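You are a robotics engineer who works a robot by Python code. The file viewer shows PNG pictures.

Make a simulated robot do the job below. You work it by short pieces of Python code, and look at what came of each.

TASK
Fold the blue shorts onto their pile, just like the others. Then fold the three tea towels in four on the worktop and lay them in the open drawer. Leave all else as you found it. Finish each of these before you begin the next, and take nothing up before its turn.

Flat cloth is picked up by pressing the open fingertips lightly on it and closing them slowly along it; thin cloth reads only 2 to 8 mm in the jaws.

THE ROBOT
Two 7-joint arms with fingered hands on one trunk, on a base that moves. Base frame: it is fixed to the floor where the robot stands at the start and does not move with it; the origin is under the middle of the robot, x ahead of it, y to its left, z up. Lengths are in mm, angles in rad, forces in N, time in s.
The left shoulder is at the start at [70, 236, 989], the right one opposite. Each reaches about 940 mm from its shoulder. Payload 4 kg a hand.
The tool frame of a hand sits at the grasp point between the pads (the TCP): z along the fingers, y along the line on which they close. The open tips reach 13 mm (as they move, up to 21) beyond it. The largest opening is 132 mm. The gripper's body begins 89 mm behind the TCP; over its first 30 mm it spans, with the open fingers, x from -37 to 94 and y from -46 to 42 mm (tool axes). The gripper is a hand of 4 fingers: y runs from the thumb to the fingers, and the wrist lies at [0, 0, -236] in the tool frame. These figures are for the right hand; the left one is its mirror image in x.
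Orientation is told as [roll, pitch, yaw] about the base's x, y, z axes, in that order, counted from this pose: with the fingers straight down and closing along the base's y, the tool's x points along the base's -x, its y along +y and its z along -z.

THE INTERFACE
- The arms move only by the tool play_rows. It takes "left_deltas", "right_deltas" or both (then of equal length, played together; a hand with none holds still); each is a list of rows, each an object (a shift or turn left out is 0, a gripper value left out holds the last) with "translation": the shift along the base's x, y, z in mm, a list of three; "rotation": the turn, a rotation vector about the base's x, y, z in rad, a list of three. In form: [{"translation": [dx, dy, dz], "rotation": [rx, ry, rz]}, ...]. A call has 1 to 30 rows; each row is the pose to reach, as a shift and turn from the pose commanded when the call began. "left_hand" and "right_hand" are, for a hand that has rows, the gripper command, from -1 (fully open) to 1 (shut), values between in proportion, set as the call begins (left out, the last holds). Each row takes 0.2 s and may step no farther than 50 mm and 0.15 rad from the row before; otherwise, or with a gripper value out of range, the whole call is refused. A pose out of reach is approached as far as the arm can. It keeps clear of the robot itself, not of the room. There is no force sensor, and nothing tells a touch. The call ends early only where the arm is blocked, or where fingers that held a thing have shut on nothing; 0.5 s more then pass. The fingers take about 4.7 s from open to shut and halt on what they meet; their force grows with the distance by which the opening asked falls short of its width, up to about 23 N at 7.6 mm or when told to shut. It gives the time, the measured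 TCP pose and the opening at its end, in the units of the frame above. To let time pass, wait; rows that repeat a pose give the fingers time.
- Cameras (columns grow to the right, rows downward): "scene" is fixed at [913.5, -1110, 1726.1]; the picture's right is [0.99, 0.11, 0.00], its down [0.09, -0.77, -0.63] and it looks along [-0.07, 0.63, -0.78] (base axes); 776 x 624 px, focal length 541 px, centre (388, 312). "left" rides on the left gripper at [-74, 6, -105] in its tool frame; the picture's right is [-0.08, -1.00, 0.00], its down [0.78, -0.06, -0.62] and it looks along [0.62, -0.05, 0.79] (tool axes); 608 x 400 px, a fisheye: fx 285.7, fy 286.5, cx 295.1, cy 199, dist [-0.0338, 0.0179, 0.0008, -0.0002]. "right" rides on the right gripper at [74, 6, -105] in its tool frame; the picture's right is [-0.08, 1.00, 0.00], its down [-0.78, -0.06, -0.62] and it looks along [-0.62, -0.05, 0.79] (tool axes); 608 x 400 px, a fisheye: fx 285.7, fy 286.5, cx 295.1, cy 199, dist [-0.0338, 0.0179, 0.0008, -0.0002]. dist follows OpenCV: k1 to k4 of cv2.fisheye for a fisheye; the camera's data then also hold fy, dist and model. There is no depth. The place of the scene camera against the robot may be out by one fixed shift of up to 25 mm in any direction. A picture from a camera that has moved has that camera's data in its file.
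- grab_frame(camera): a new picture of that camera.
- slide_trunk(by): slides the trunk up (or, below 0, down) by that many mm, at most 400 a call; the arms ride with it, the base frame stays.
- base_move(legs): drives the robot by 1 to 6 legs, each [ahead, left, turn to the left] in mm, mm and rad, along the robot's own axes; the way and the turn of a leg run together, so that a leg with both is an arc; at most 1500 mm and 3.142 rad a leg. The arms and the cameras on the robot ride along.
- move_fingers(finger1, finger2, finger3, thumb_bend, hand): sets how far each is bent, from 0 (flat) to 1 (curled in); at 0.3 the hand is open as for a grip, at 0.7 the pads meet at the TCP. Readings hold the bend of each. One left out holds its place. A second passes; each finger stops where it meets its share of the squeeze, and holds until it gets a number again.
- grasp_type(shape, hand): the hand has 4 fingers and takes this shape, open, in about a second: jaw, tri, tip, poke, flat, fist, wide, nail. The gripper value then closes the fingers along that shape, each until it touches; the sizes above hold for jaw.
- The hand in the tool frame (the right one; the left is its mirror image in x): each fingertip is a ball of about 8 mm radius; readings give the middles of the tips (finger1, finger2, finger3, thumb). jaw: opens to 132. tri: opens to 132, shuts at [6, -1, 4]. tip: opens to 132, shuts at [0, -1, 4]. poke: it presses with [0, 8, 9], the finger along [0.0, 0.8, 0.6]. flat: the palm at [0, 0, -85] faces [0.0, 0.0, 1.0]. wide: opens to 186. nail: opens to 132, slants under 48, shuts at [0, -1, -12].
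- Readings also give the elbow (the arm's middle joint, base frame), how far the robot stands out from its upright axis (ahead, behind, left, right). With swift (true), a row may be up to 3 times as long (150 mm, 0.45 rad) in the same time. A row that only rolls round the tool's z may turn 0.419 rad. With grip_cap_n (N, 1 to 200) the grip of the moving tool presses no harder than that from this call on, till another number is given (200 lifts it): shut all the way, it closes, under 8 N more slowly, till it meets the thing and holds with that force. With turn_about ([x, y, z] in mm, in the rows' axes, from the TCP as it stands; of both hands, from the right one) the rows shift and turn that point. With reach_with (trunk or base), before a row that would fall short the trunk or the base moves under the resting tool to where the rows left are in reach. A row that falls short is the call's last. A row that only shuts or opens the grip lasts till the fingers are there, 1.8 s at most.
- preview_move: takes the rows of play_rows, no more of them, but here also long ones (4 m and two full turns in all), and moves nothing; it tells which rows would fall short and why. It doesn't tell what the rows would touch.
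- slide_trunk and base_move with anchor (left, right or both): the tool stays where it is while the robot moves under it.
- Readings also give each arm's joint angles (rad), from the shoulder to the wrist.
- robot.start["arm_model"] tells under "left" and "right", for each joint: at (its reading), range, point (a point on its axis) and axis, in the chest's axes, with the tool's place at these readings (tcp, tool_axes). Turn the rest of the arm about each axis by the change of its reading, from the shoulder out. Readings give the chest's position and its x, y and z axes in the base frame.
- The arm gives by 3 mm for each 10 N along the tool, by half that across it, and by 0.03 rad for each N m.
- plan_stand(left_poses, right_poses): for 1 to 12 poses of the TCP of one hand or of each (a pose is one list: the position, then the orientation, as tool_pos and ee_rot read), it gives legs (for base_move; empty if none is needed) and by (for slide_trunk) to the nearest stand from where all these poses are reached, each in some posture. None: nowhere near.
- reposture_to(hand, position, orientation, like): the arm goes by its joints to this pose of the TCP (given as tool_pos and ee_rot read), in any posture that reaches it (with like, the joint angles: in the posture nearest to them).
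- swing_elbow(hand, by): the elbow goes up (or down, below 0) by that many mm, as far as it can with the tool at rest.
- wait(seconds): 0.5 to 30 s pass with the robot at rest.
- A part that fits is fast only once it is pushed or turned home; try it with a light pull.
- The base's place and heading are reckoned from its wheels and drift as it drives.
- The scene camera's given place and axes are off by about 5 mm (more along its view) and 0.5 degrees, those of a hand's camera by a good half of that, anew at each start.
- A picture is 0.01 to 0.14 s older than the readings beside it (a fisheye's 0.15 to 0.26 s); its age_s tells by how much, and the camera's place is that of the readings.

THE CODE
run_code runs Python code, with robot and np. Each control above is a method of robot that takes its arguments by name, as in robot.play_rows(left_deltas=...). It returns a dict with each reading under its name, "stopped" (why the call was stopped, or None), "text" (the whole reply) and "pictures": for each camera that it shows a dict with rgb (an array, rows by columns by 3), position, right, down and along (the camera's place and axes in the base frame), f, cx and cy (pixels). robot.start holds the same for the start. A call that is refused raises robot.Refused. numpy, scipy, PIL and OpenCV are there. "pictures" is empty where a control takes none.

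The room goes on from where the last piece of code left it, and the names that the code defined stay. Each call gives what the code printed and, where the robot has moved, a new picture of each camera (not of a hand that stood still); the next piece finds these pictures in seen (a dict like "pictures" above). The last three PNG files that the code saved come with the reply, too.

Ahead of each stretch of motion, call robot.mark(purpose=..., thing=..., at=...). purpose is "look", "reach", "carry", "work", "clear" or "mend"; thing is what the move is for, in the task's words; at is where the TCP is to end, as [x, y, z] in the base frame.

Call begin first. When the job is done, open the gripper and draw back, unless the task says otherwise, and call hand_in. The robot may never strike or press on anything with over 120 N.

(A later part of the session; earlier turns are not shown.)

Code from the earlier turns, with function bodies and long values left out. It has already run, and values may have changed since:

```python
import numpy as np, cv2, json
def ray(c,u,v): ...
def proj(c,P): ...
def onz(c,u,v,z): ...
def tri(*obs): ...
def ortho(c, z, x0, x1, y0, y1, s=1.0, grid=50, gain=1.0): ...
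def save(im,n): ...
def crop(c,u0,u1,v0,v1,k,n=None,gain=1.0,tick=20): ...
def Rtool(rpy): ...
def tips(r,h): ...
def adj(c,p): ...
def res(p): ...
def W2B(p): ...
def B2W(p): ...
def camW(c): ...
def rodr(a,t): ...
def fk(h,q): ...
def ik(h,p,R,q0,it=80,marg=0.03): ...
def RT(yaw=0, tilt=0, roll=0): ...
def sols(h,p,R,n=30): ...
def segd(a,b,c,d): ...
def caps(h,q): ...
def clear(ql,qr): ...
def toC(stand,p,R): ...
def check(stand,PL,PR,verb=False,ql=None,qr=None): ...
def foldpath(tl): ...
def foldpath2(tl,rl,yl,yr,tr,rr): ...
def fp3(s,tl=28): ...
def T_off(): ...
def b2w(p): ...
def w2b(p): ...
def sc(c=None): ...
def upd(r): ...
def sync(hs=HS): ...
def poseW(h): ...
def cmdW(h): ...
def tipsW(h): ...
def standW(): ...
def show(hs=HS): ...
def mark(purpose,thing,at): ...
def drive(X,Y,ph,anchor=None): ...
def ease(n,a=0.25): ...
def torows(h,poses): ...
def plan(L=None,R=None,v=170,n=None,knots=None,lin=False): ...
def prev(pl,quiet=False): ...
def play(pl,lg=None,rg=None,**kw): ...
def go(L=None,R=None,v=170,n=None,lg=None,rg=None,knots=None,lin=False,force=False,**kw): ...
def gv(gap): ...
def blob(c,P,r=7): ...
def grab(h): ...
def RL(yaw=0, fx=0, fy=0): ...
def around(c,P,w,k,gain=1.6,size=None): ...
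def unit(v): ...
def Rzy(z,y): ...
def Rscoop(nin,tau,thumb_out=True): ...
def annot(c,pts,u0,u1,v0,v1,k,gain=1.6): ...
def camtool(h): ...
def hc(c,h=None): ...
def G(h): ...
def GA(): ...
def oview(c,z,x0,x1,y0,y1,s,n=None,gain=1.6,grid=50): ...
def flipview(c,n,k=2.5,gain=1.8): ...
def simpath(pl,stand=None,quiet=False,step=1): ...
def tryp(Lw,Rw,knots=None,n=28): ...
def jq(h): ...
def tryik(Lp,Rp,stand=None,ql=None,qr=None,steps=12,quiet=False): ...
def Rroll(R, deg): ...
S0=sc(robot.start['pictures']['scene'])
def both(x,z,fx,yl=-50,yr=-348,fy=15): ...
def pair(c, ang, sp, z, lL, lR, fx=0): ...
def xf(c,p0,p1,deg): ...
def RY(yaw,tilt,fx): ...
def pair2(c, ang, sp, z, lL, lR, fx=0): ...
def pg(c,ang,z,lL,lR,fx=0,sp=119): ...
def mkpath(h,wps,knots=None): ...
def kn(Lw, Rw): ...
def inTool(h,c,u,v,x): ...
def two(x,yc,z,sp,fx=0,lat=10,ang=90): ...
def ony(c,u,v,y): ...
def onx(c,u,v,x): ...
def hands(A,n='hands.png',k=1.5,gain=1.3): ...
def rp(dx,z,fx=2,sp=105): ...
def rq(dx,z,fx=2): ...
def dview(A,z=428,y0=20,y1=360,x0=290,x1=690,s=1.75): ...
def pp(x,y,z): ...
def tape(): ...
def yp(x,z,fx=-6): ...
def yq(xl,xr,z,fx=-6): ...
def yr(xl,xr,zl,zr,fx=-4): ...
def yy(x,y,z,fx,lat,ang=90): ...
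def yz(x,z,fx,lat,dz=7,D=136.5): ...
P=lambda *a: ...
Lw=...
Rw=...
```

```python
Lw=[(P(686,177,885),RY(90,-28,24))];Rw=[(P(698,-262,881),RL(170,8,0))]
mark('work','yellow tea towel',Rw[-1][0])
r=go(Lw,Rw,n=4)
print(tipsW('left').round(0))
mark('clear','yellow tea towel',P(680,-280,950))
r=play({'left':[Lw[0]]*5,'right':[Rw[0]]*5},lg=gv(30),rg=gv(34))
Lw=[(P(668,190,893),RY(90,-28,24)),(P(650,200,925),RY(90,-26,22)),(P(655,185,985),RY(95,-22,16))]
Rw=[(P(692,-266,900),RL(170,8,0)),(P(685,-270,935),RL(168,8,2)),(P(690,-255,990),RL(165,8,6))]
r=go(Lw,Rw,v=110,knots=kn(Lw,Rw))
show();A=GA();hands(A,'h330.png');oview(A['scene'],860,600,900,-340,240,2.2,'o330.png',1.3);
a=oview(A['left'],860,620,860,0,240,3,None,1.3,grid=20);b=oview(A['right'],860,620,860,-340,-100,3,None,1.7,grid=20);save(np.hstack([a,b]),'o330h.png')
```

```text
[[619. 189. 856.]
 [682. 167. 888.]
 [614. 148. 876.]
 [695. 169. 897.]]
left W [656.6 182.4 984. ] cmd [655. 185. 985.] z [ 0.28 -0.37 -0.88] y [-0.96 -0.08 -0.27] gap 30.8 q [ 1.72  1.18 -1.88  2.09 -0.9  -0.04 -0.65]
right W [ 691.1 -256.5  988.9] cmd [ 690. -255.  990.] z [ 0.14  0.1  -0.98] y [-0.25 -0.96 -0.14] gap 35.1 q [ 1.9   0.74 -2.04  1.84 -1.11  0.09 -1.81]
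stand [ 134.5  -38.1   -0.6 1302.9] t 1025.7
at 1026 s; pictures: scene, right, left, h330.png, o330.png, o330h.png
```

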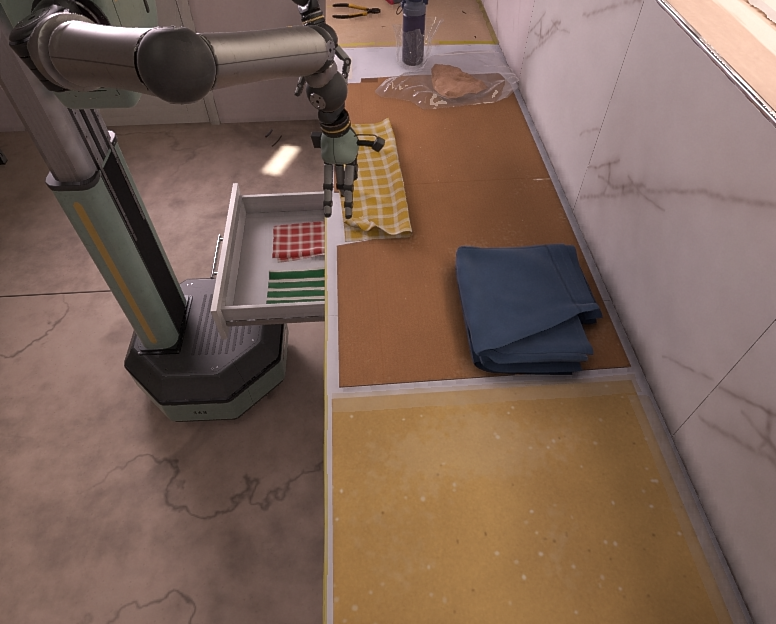

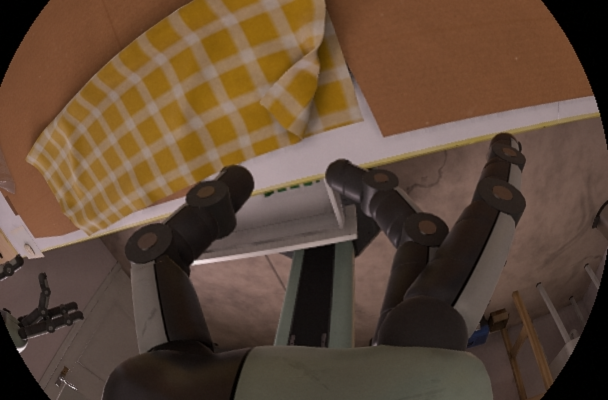

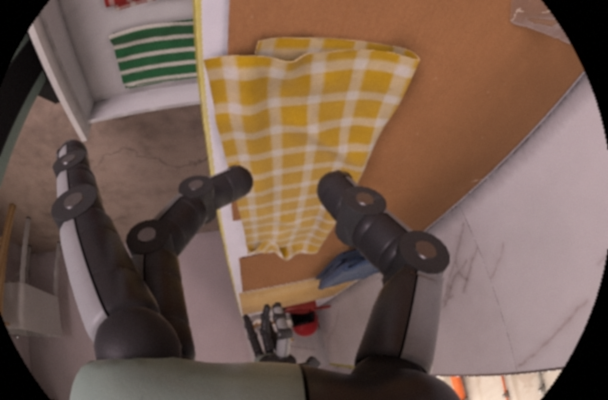

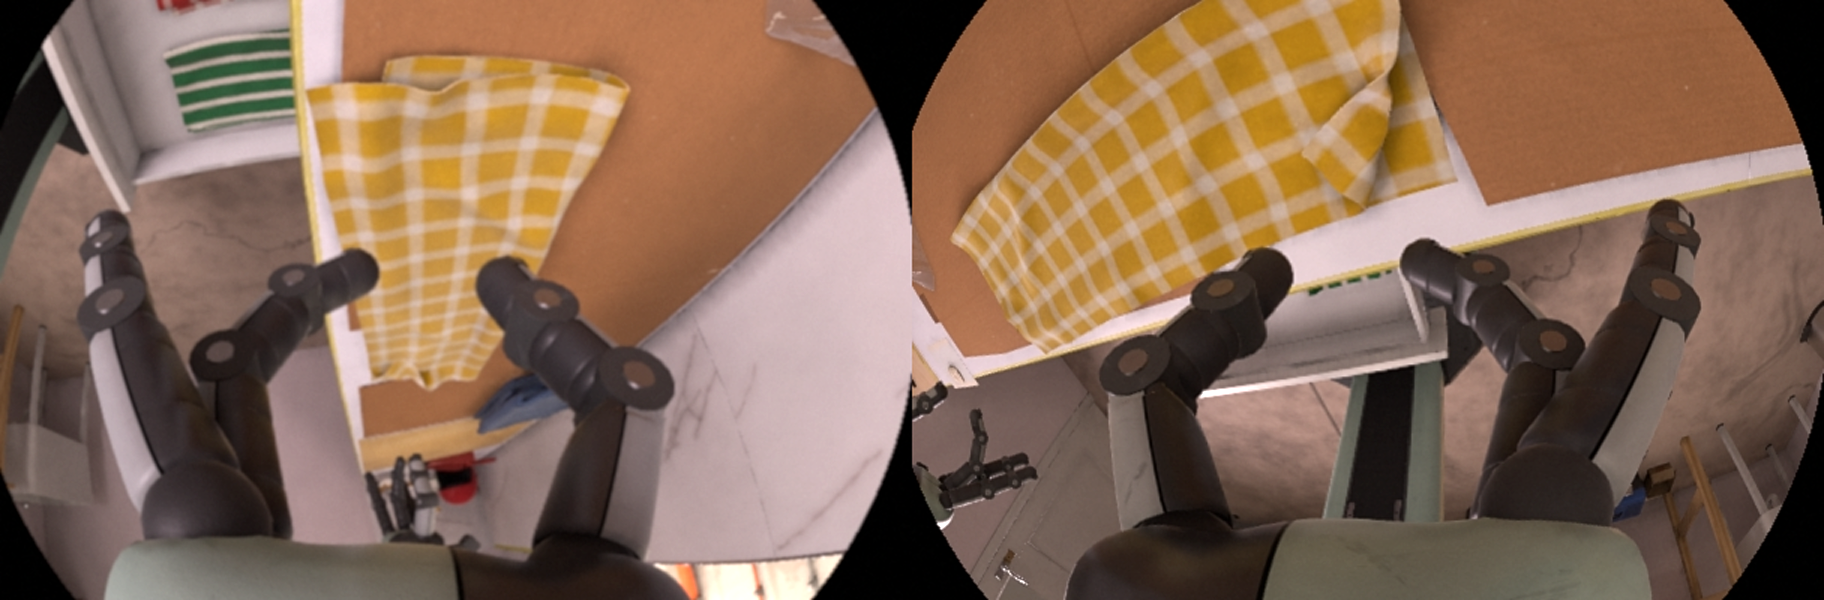

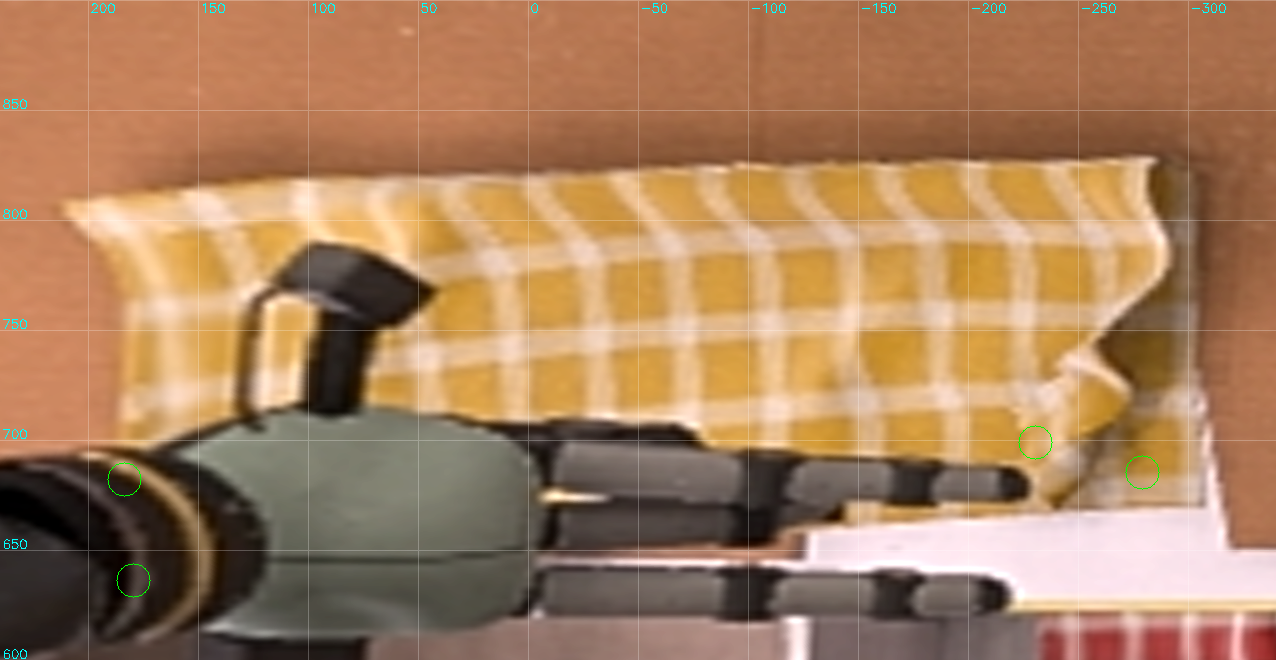

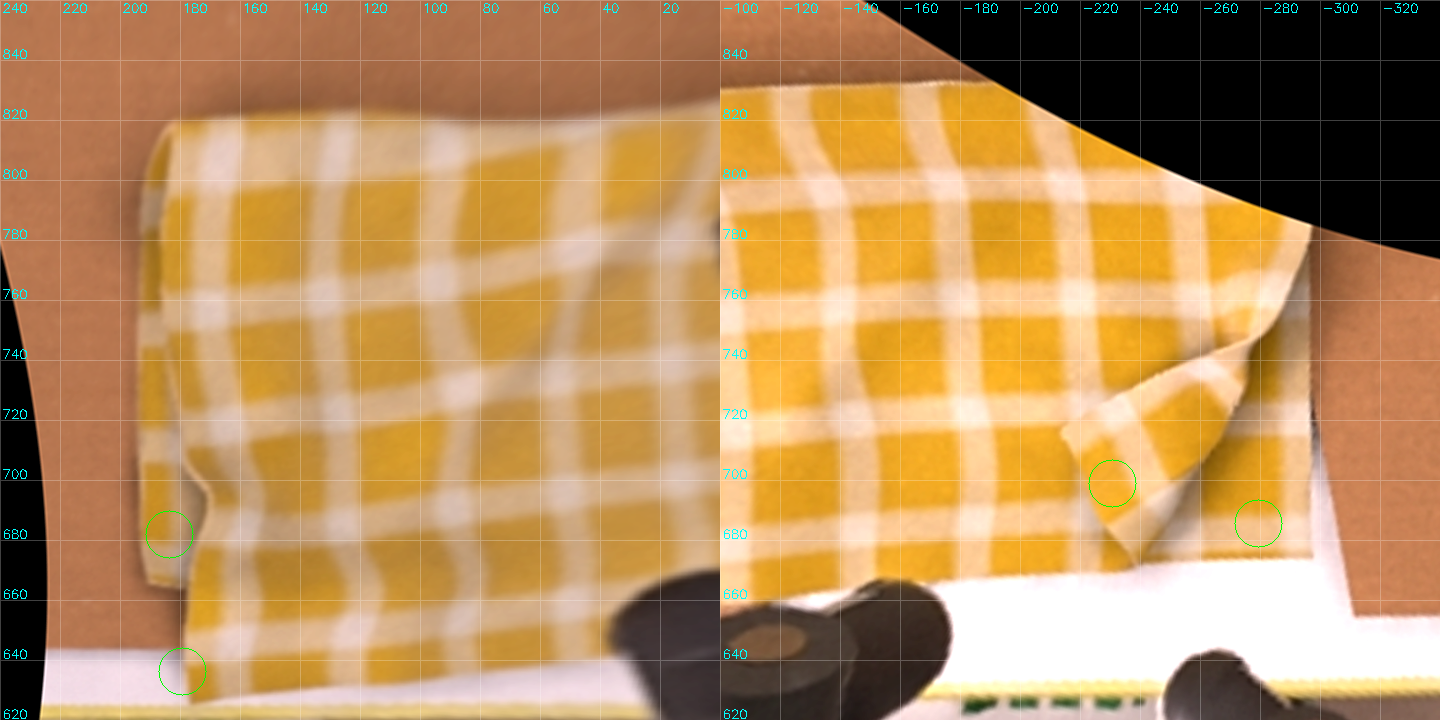

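```python
Rq=RT(60,0,-45)
Lw=[(P(620,190,935),RT(75,-10,-32)),(P(612,184,875),Rq),(P(624,176,848),Rq)]
if tryp(Lw,None,None,12):
    mark('mend','yellow tea towel',Lw[-1][0])
    r=go(Lw,None,v=100,lg=gv(56))
    show();print(tipsW('left').round(1));A=GA();crop(A['left'],160,420,60,280,4,'c331l.png',1.4)
```

```text
n 12 every row is in reach
left W [625.3 173.4 847.7] cmd [624. 176. 848.] z [ 0.61 -0.35 -0.71] y [-0.61  0.35 -0.7 ] gap 55.6 q [ 1.24  1.21 -2.14  2.13  0.09 -0.52 -1.82]
right W [ 690.9 -256.4  988.9] cmd [ 690. -255.  990.] z [ 0.14  0.1  -0.98] y [-0.25 -0.96 -0.14] gap 35.1 q [ 1.9   0.74 -2.04  1.83 -1.11  0.09 -1.81]
stand [ 134.5  -38.1   -0.6 1303. ] t 1029.4
[[565.8 234.4 784.1]
 [606.6 184.9 818.8]
 [543.2 194.3 783.5]
 [651.4 158.5 870.2]]
at 1029 s; pictures: scene, left, c331l.png
```

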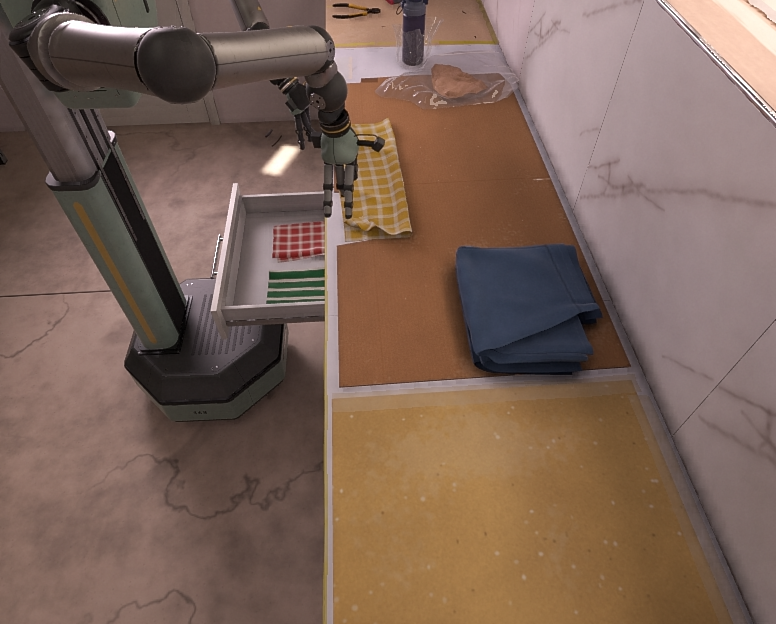

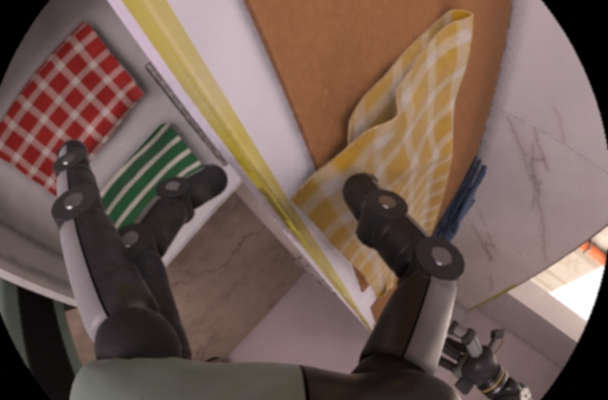

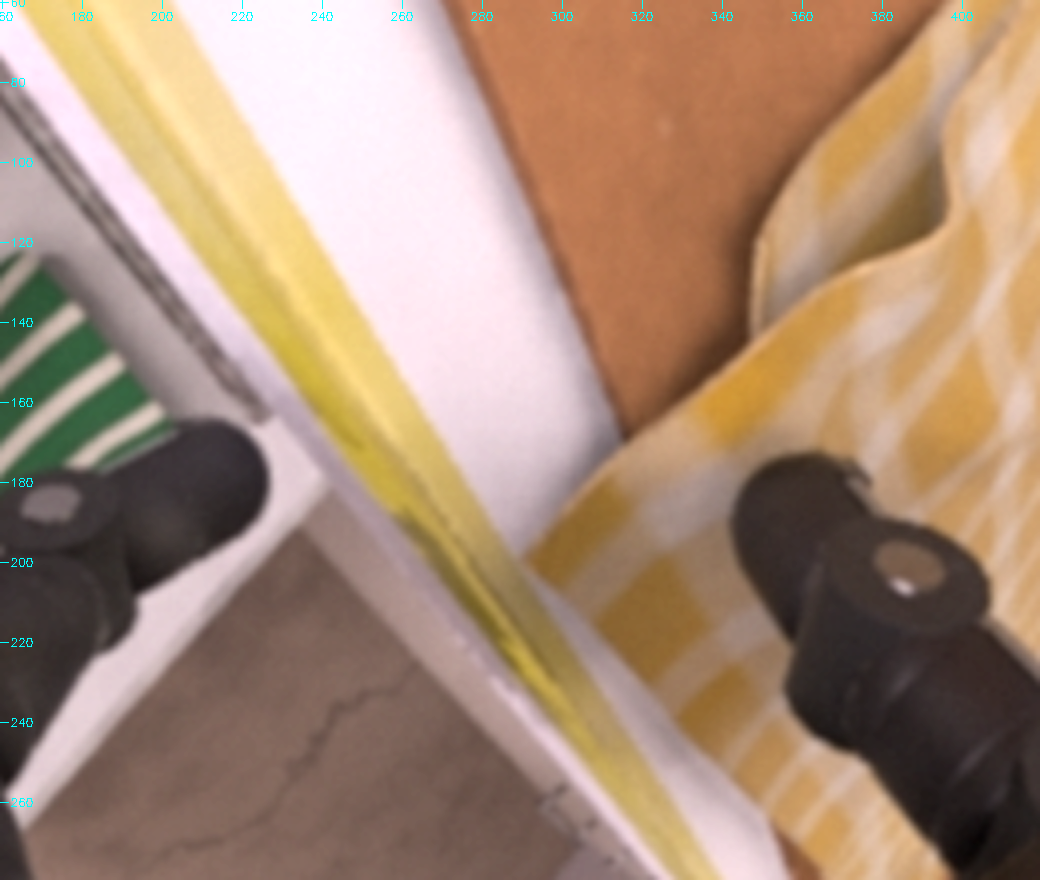

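```python
a=P(626,177,842);b=P(608.5,166,858.5)
mark('mend','yellow tea towel',b)
r=go([(a,Rq)],None,n=3)
pl={'left':[(a+(b-a)*s,Rq) for s in (0,0.08,0.18,0.28,0.38,0.48,0.58,0.68,0.78,0.88,0.96,1,1,1,1)]}
r=play(pl,lg=1)
show();print(tipsW('left').round(1));A=GA();crop(A['left'],160,420,60,280,4,'c332l.png',1.4);oview(A['scene'],860,580,900,-340,240,2.2,'o332.png',1.3);
```

```text
left W [610.6 163.8 857.9] cmd [608.5 166.  858.5] z [ 0.61 -0.35 -0.71] y [-0.62  0.35 -0.7 ] gap 6.5 q [ 1.24  1.22 -2.14  2.19  0.1  -0.57 -1.84]
right W [ 690.9 -256.5  988.9] cmd [ 690. -255.  990.] z [ 0.14  0.1  -0.98] y [-0.25 -0.96 -0.14] gap 35.1 q [ 1.89  0.74 -2.04  1.83 -1.11  0.09 -1.81]
stand [ 134.5  -38.1   -0.6 1303.1] t 1038.5
[[574.8 211.2 799.6]
 [610.1 164.  854. ]
 [551.4 170.9 799.3]
 [620.4 158.3 865. ]]
at 1039 s; pictures: scene, left, c332l.png, o332.png
```

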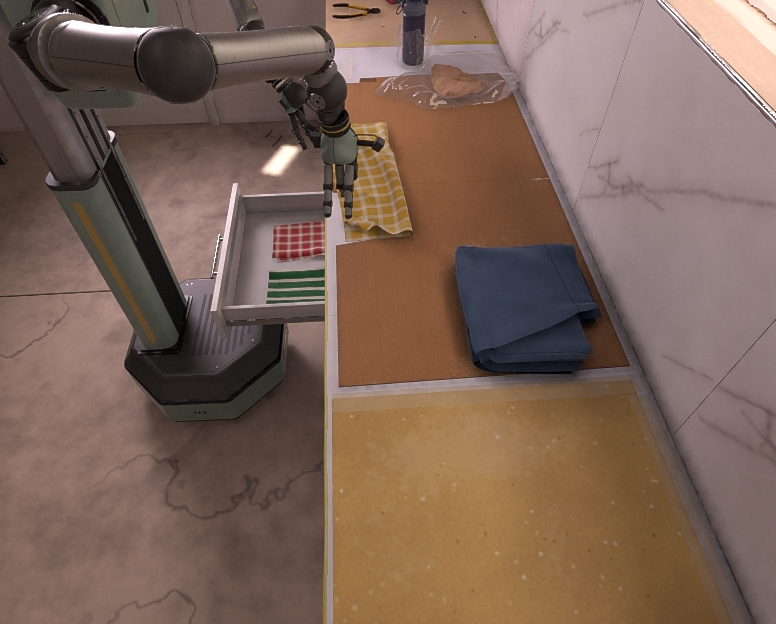

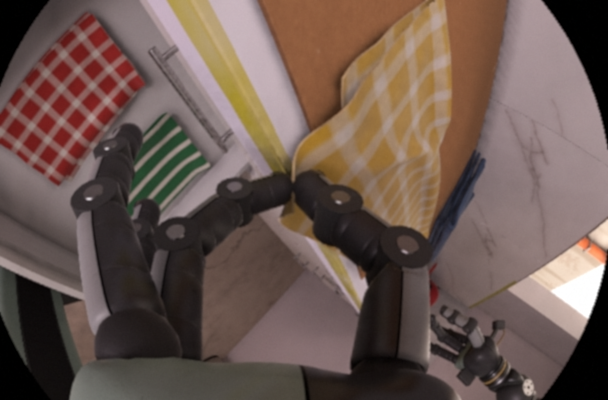

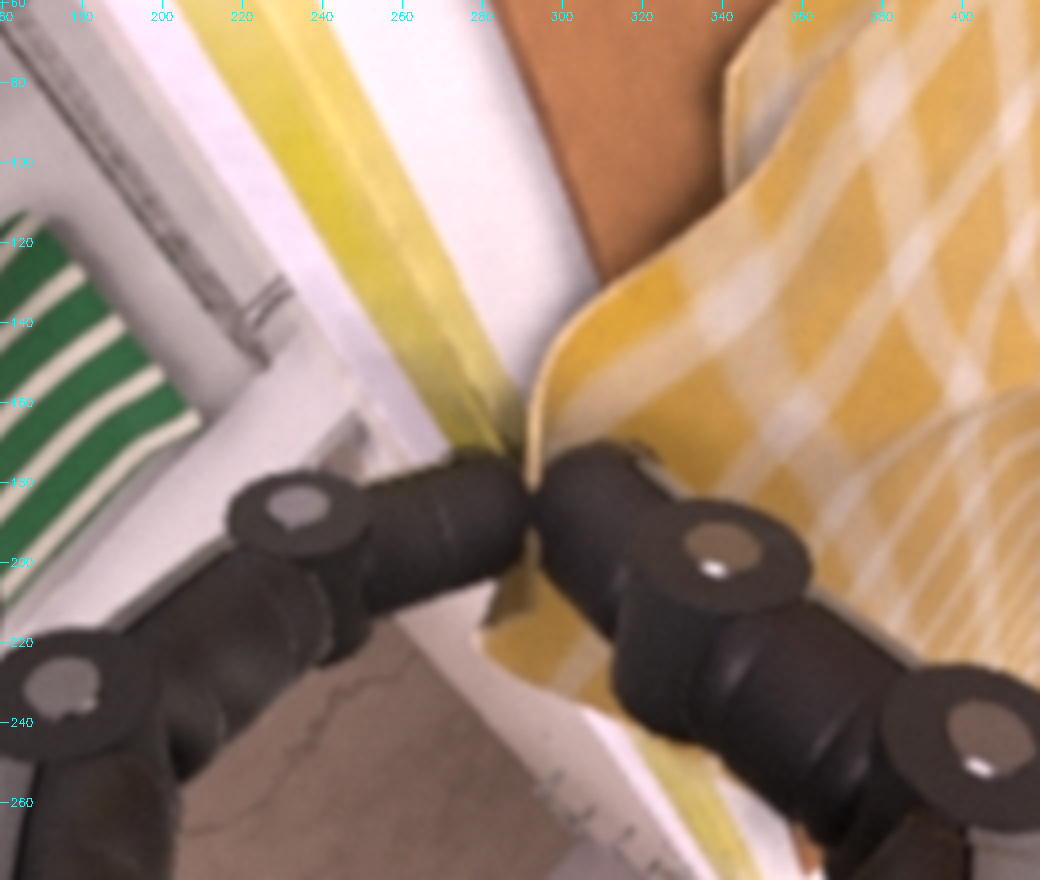

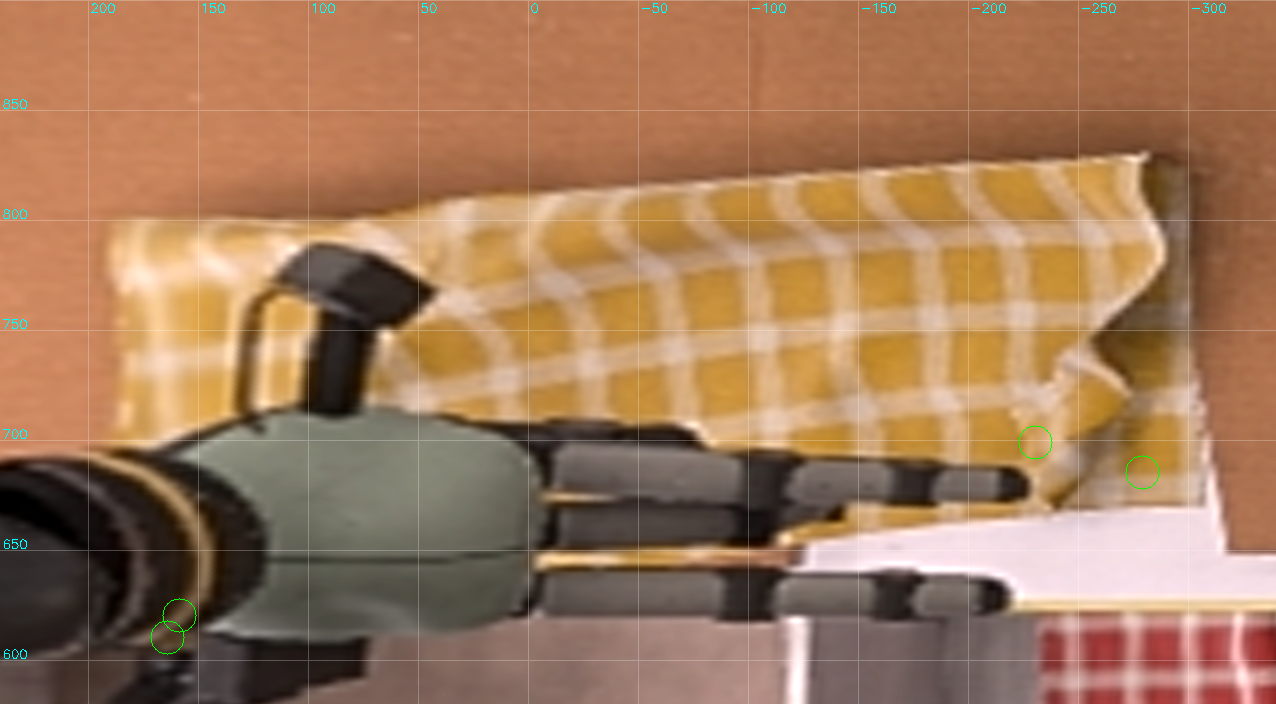

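```python
Lw=[(P(607,166,875),Rq),(P(622,164,915),RT(66,-6,-36))]
mark('mend','yellow tea towel',Lw[-1][0])
r=go(Lw,None,v=70)
show();A=GA();crop(A['left'],160,420,60,280,4,'c333l.png',1.4)
s0=S0['rgb'].astype(float);s1=A['scene']['rgb'].astype(float)
im=np.dstack([s0.mean(2),s1.mean(2),s1.mean(2)]).astype(np.uint8)
save(cv2.resize(im[40:420,300:660],None,fx=2.6,fy=2.6,interpolation=cv2.INTER_CUBIC),'cmp333.png')
```

```text
left W [624.2 162.  914.6] cmd [622. 164. 915.] z [ 0.49 -0.33 -0.81] y [-0.74  0.33 -0.59] gap 1.4 q [ 1.51  1.22 -2.05  2.25 -0.48 -0.5  -1.33]
right W [ 691.  -256.5  988.8] cmd [ 690. -255.  990.] z [ 0.14  0.1  -0.98] y [-0.25 -0.96 -0.14] gap 35.1 q [ 1.9   0.74 -2.04  1.83 -1.11  0.09 -1.81]
stand [ 134.5  -38.1   -0.6 1302.8] t 1040.4
at 1041 s; pictures: scene, left, c333l.png, cmp333.png
```

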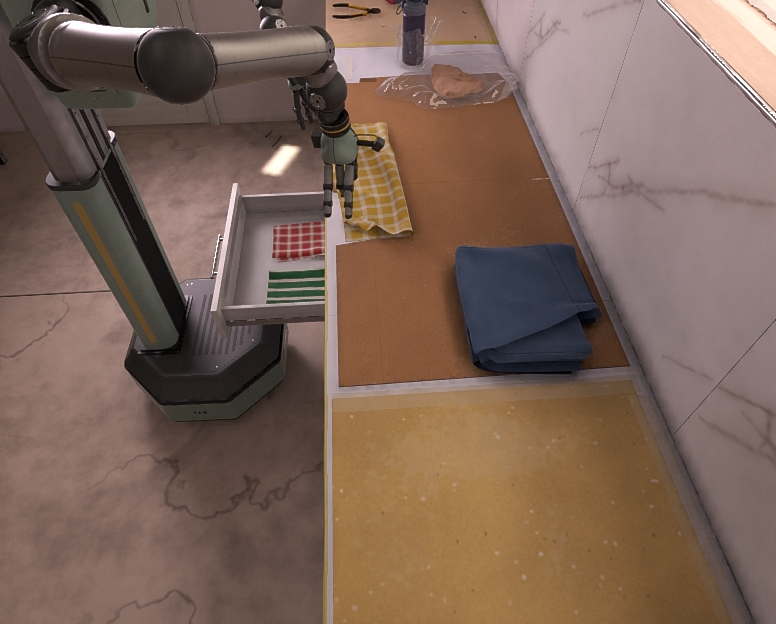

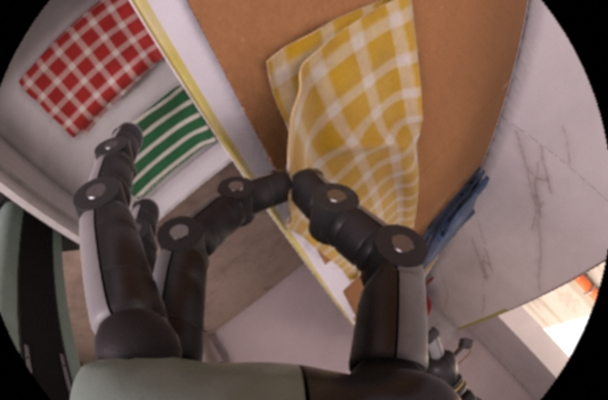

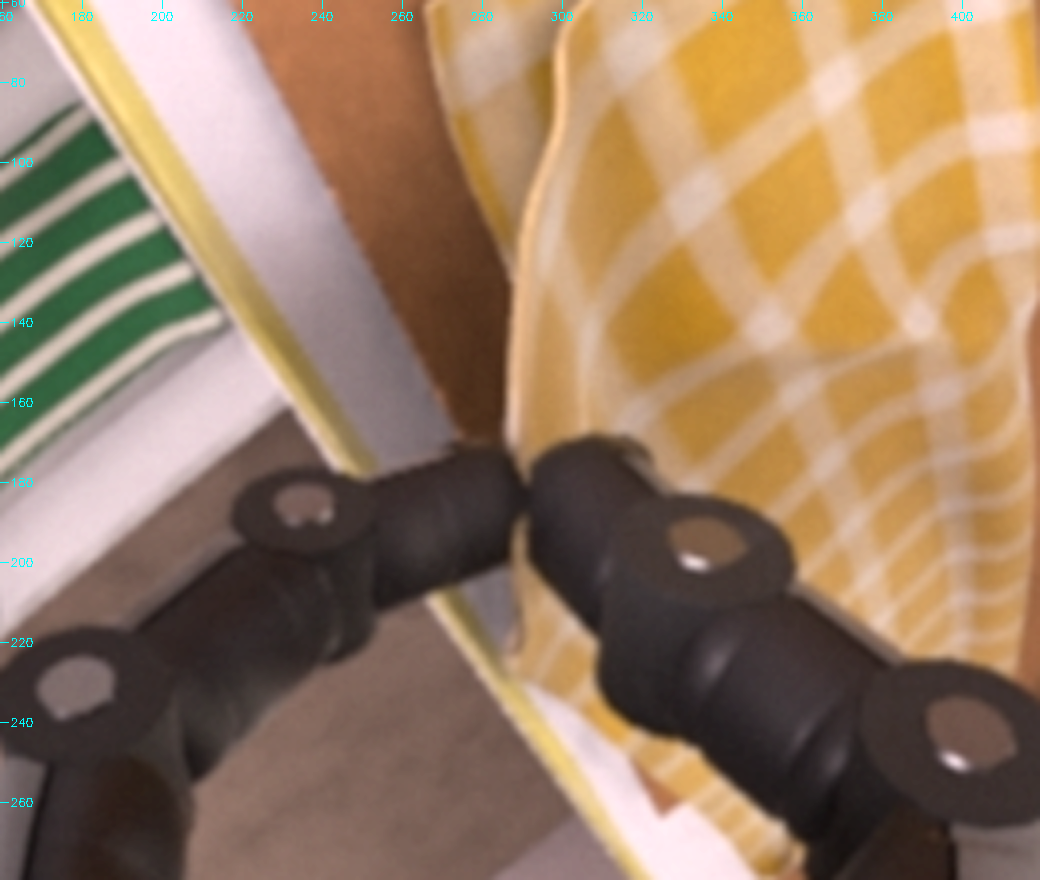

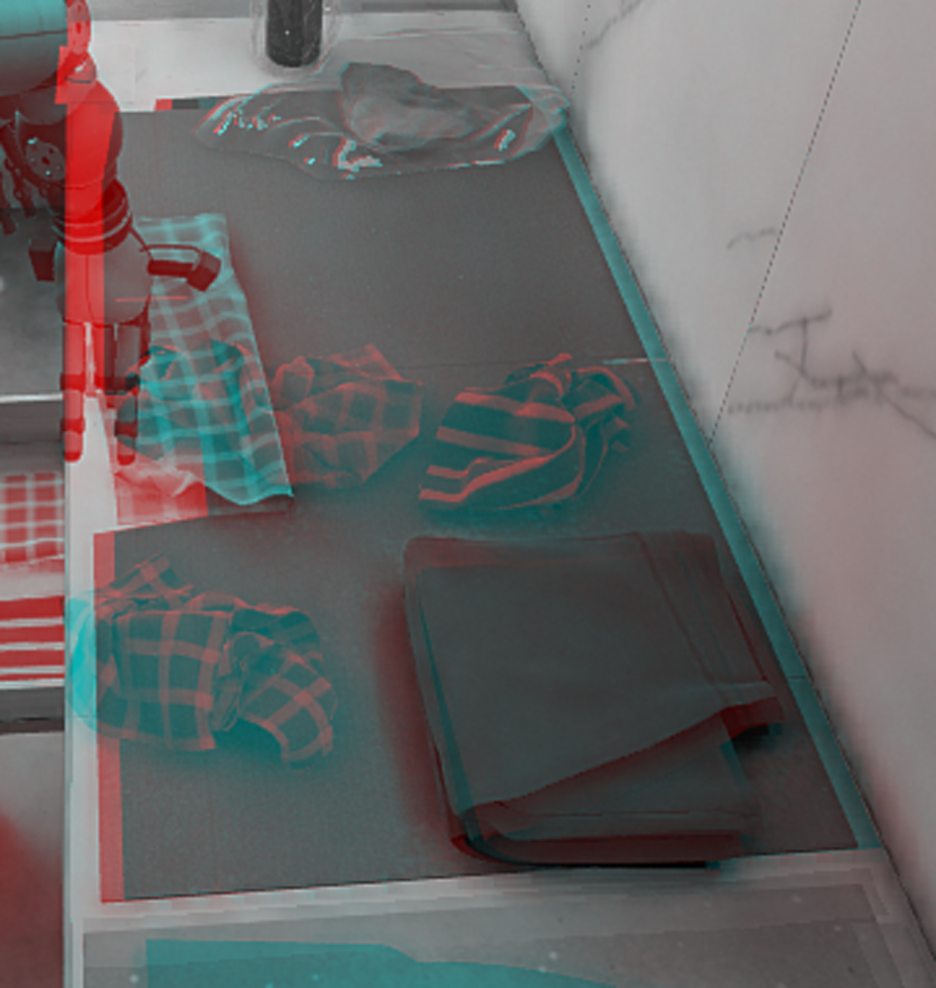

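```python
print('bottom corner',onz(A['left'],266,60,857).round(1))
Lw=[(P(680,160,985),RY(80,-22,22)),(P(750,152,1035),RY(88,-22,18)),(P(805,148,1050),RY(90,-22,18))]
mark('mend','yellow tea towel',Lw[-1][0])
Rw=[(P(690,-290,1030),RL(160,8,8)),(P(680,-330,1075),RL(150,8,10)),(P(670,-360,1100),RL(140,8,12))]
r=go(Lw,None,v=100)
show();A=GA();hands(A,'h334.png');oview(A['scene'],860,580,900,-340,240,2.2,'o334.png',1.3);oview(A['right'],860,600,880,-340,220,2.2,'o334r.png',1.7);
```

```text
bottom corner [664.6 191.1 857. ]
left W [ 806.8  145.6 1049.6] cmd [ 805.  148. 1050.] z [ 0.28 -0.37 -0.88] y [-0.95  0.   -0.31] gap 1.4 q [ 1.78  0.79 -1.82  1.54 -0.98  0.21 -0.79]
right W [ 691.  -256.8  988.8] cmd [ 690. -255.  990.] z [ 0.14  0.11 -0.98] y [-0.25 -0.96 -0.14] gap 35.1 q [ 1.9   0.75 -2.04  1.84 -1.11  0.09 -1.8 ]
stand [ 134.5  -38.1   -0.6 1302.1] t 1044.0
at 1044 s; pictures: scene, left, h334.png, o334.png, o334r.png
```

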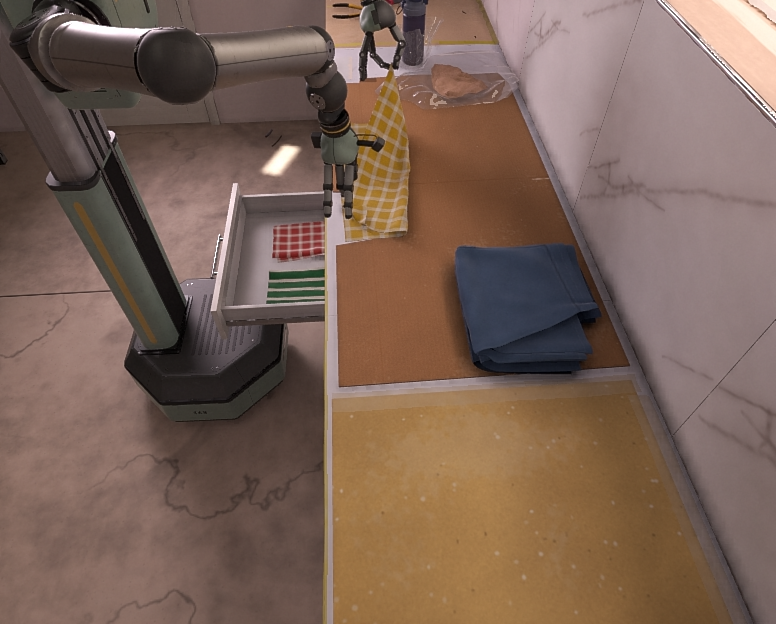

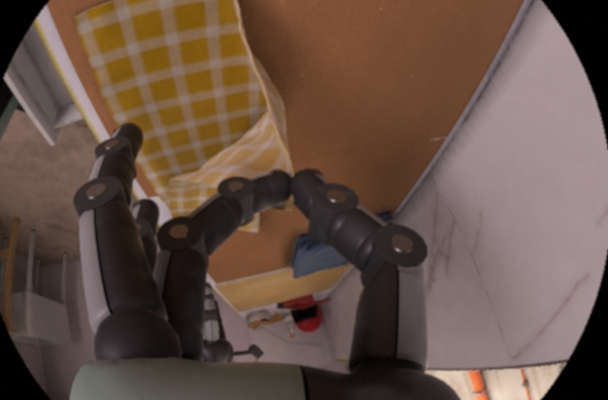

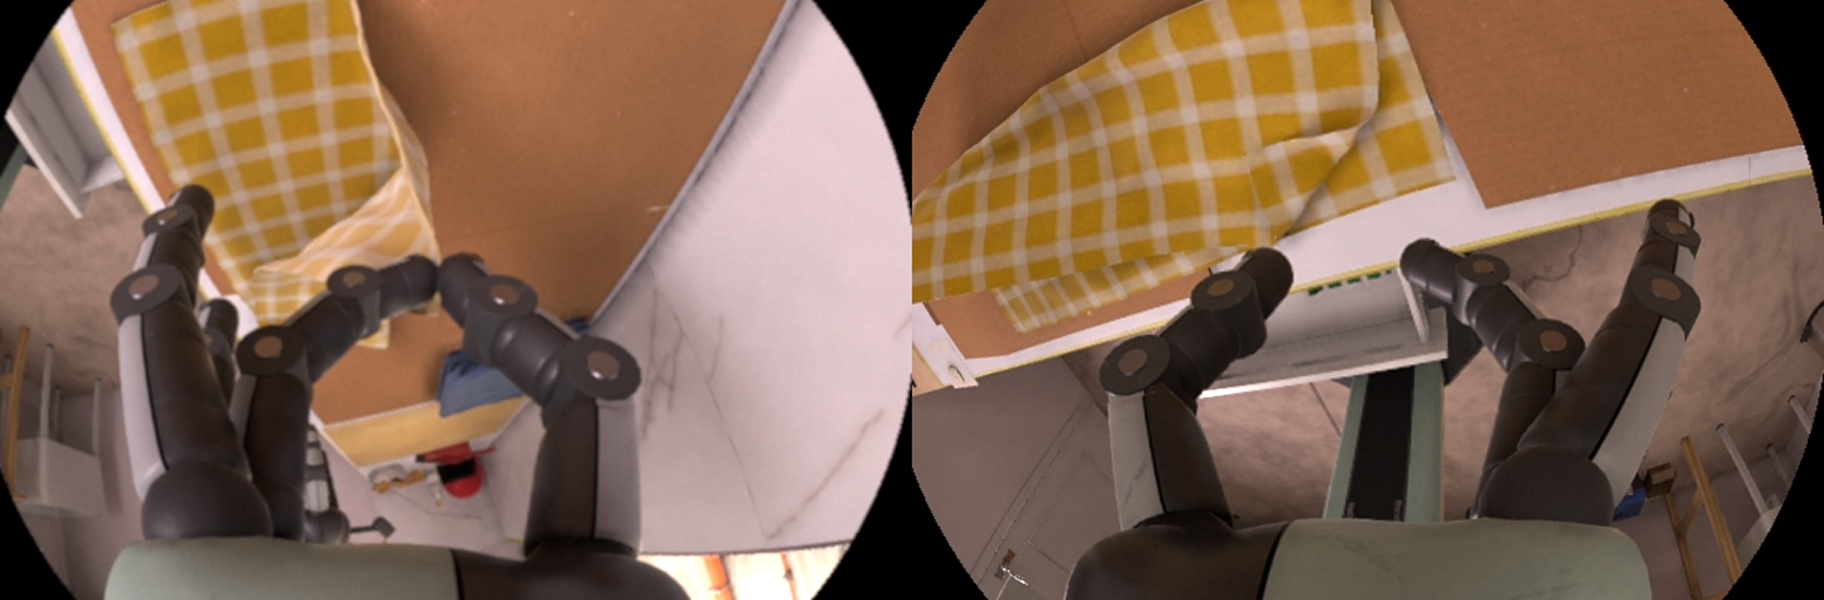

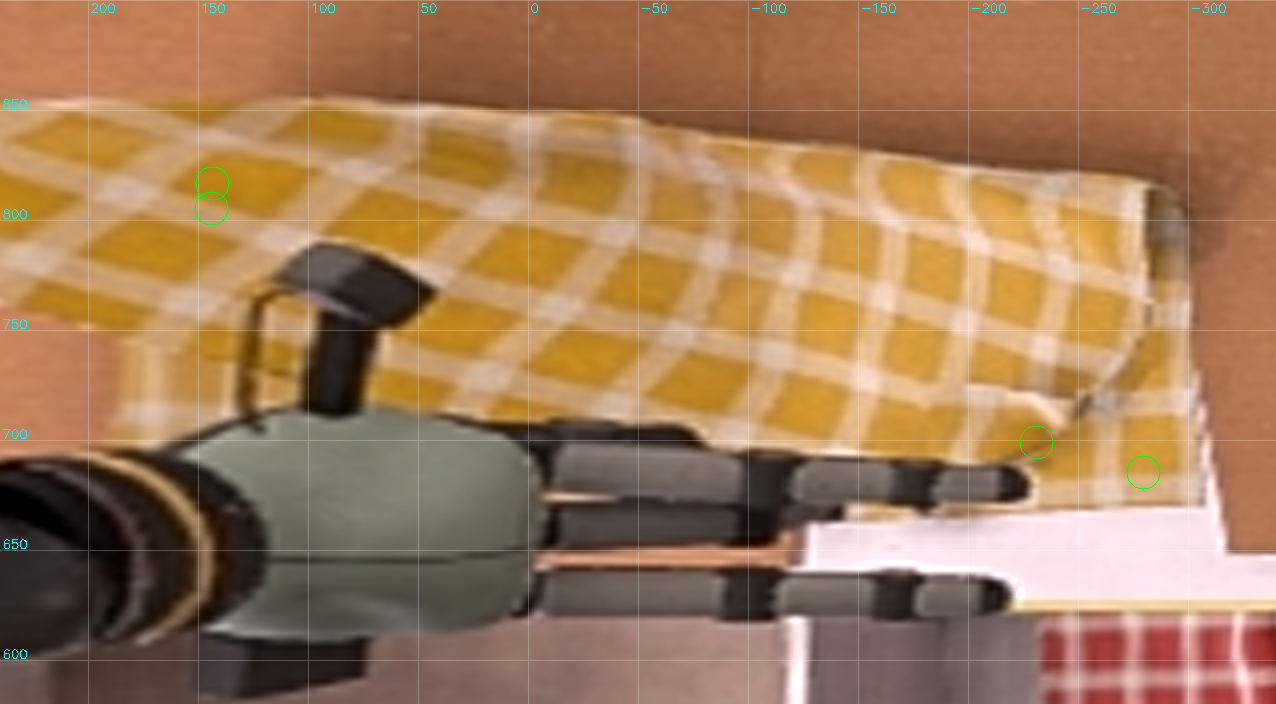

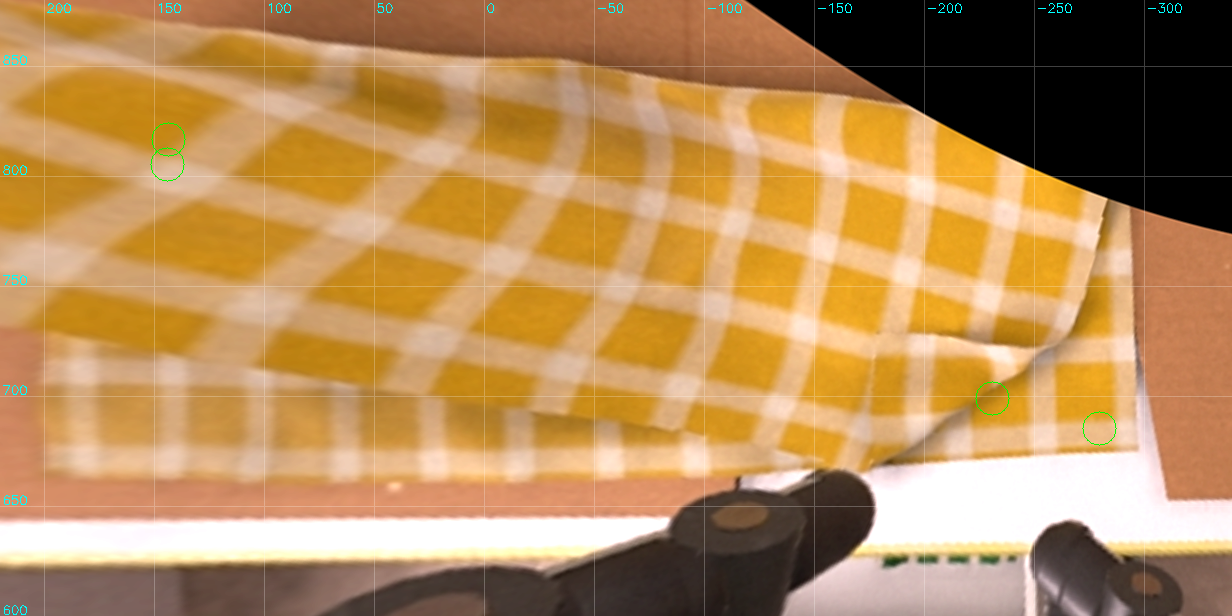

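```python
Lw=[(P(800,168,990),RY(90,-19,13)),(P(765,181,935),RY(90,-16,9)),(P(720,187,900),RY(90,-15,8)),(P(684,189,888),RY(90,-15,11))]
mark('mend','yellow tea towel',Lw[-1][0])
r=go(Lw,None,v=80)
show();print(tipsW('left').round(0));A=GA();hands(A,'h335.png');oview(A['left'],860,600,880,-100,240,3,'o335l.png',1.3,grid=20);oview(A['right'],860,600,880,-340,220,2.2,'o335r.png',1.7);
```

```text
left W [685.9 186.3 887.1] cmd [684. 189. 888.] z [ 0.18 -0.26 -0.95] y [-0.98  0.   -0.18] gap 1.4 q [ 1.58  0.93 -1.97  1.8  -0.87 -0.04 -0.75]
right W [ 691.  -256.6  988.9] cmd [ 690. -255.  990.] z [ 0.14  0.1  -0.98] y [-0.25 -0.96 -0.14] gap 35.1 q [ 1.9   0.75 -2.04  1.84 -1.11  0.09 -1.81]
stand [ 134.5  -38.1   -0.6 1302.8] t 1048.0
[[611. 208. 863.]
 [684. 185. 884.]
 [609. 164. 875.]
 [696. 185. 886.]]
at 1048 s; pictures: scene, left, h335.png, o335l.png, o335r.png
```

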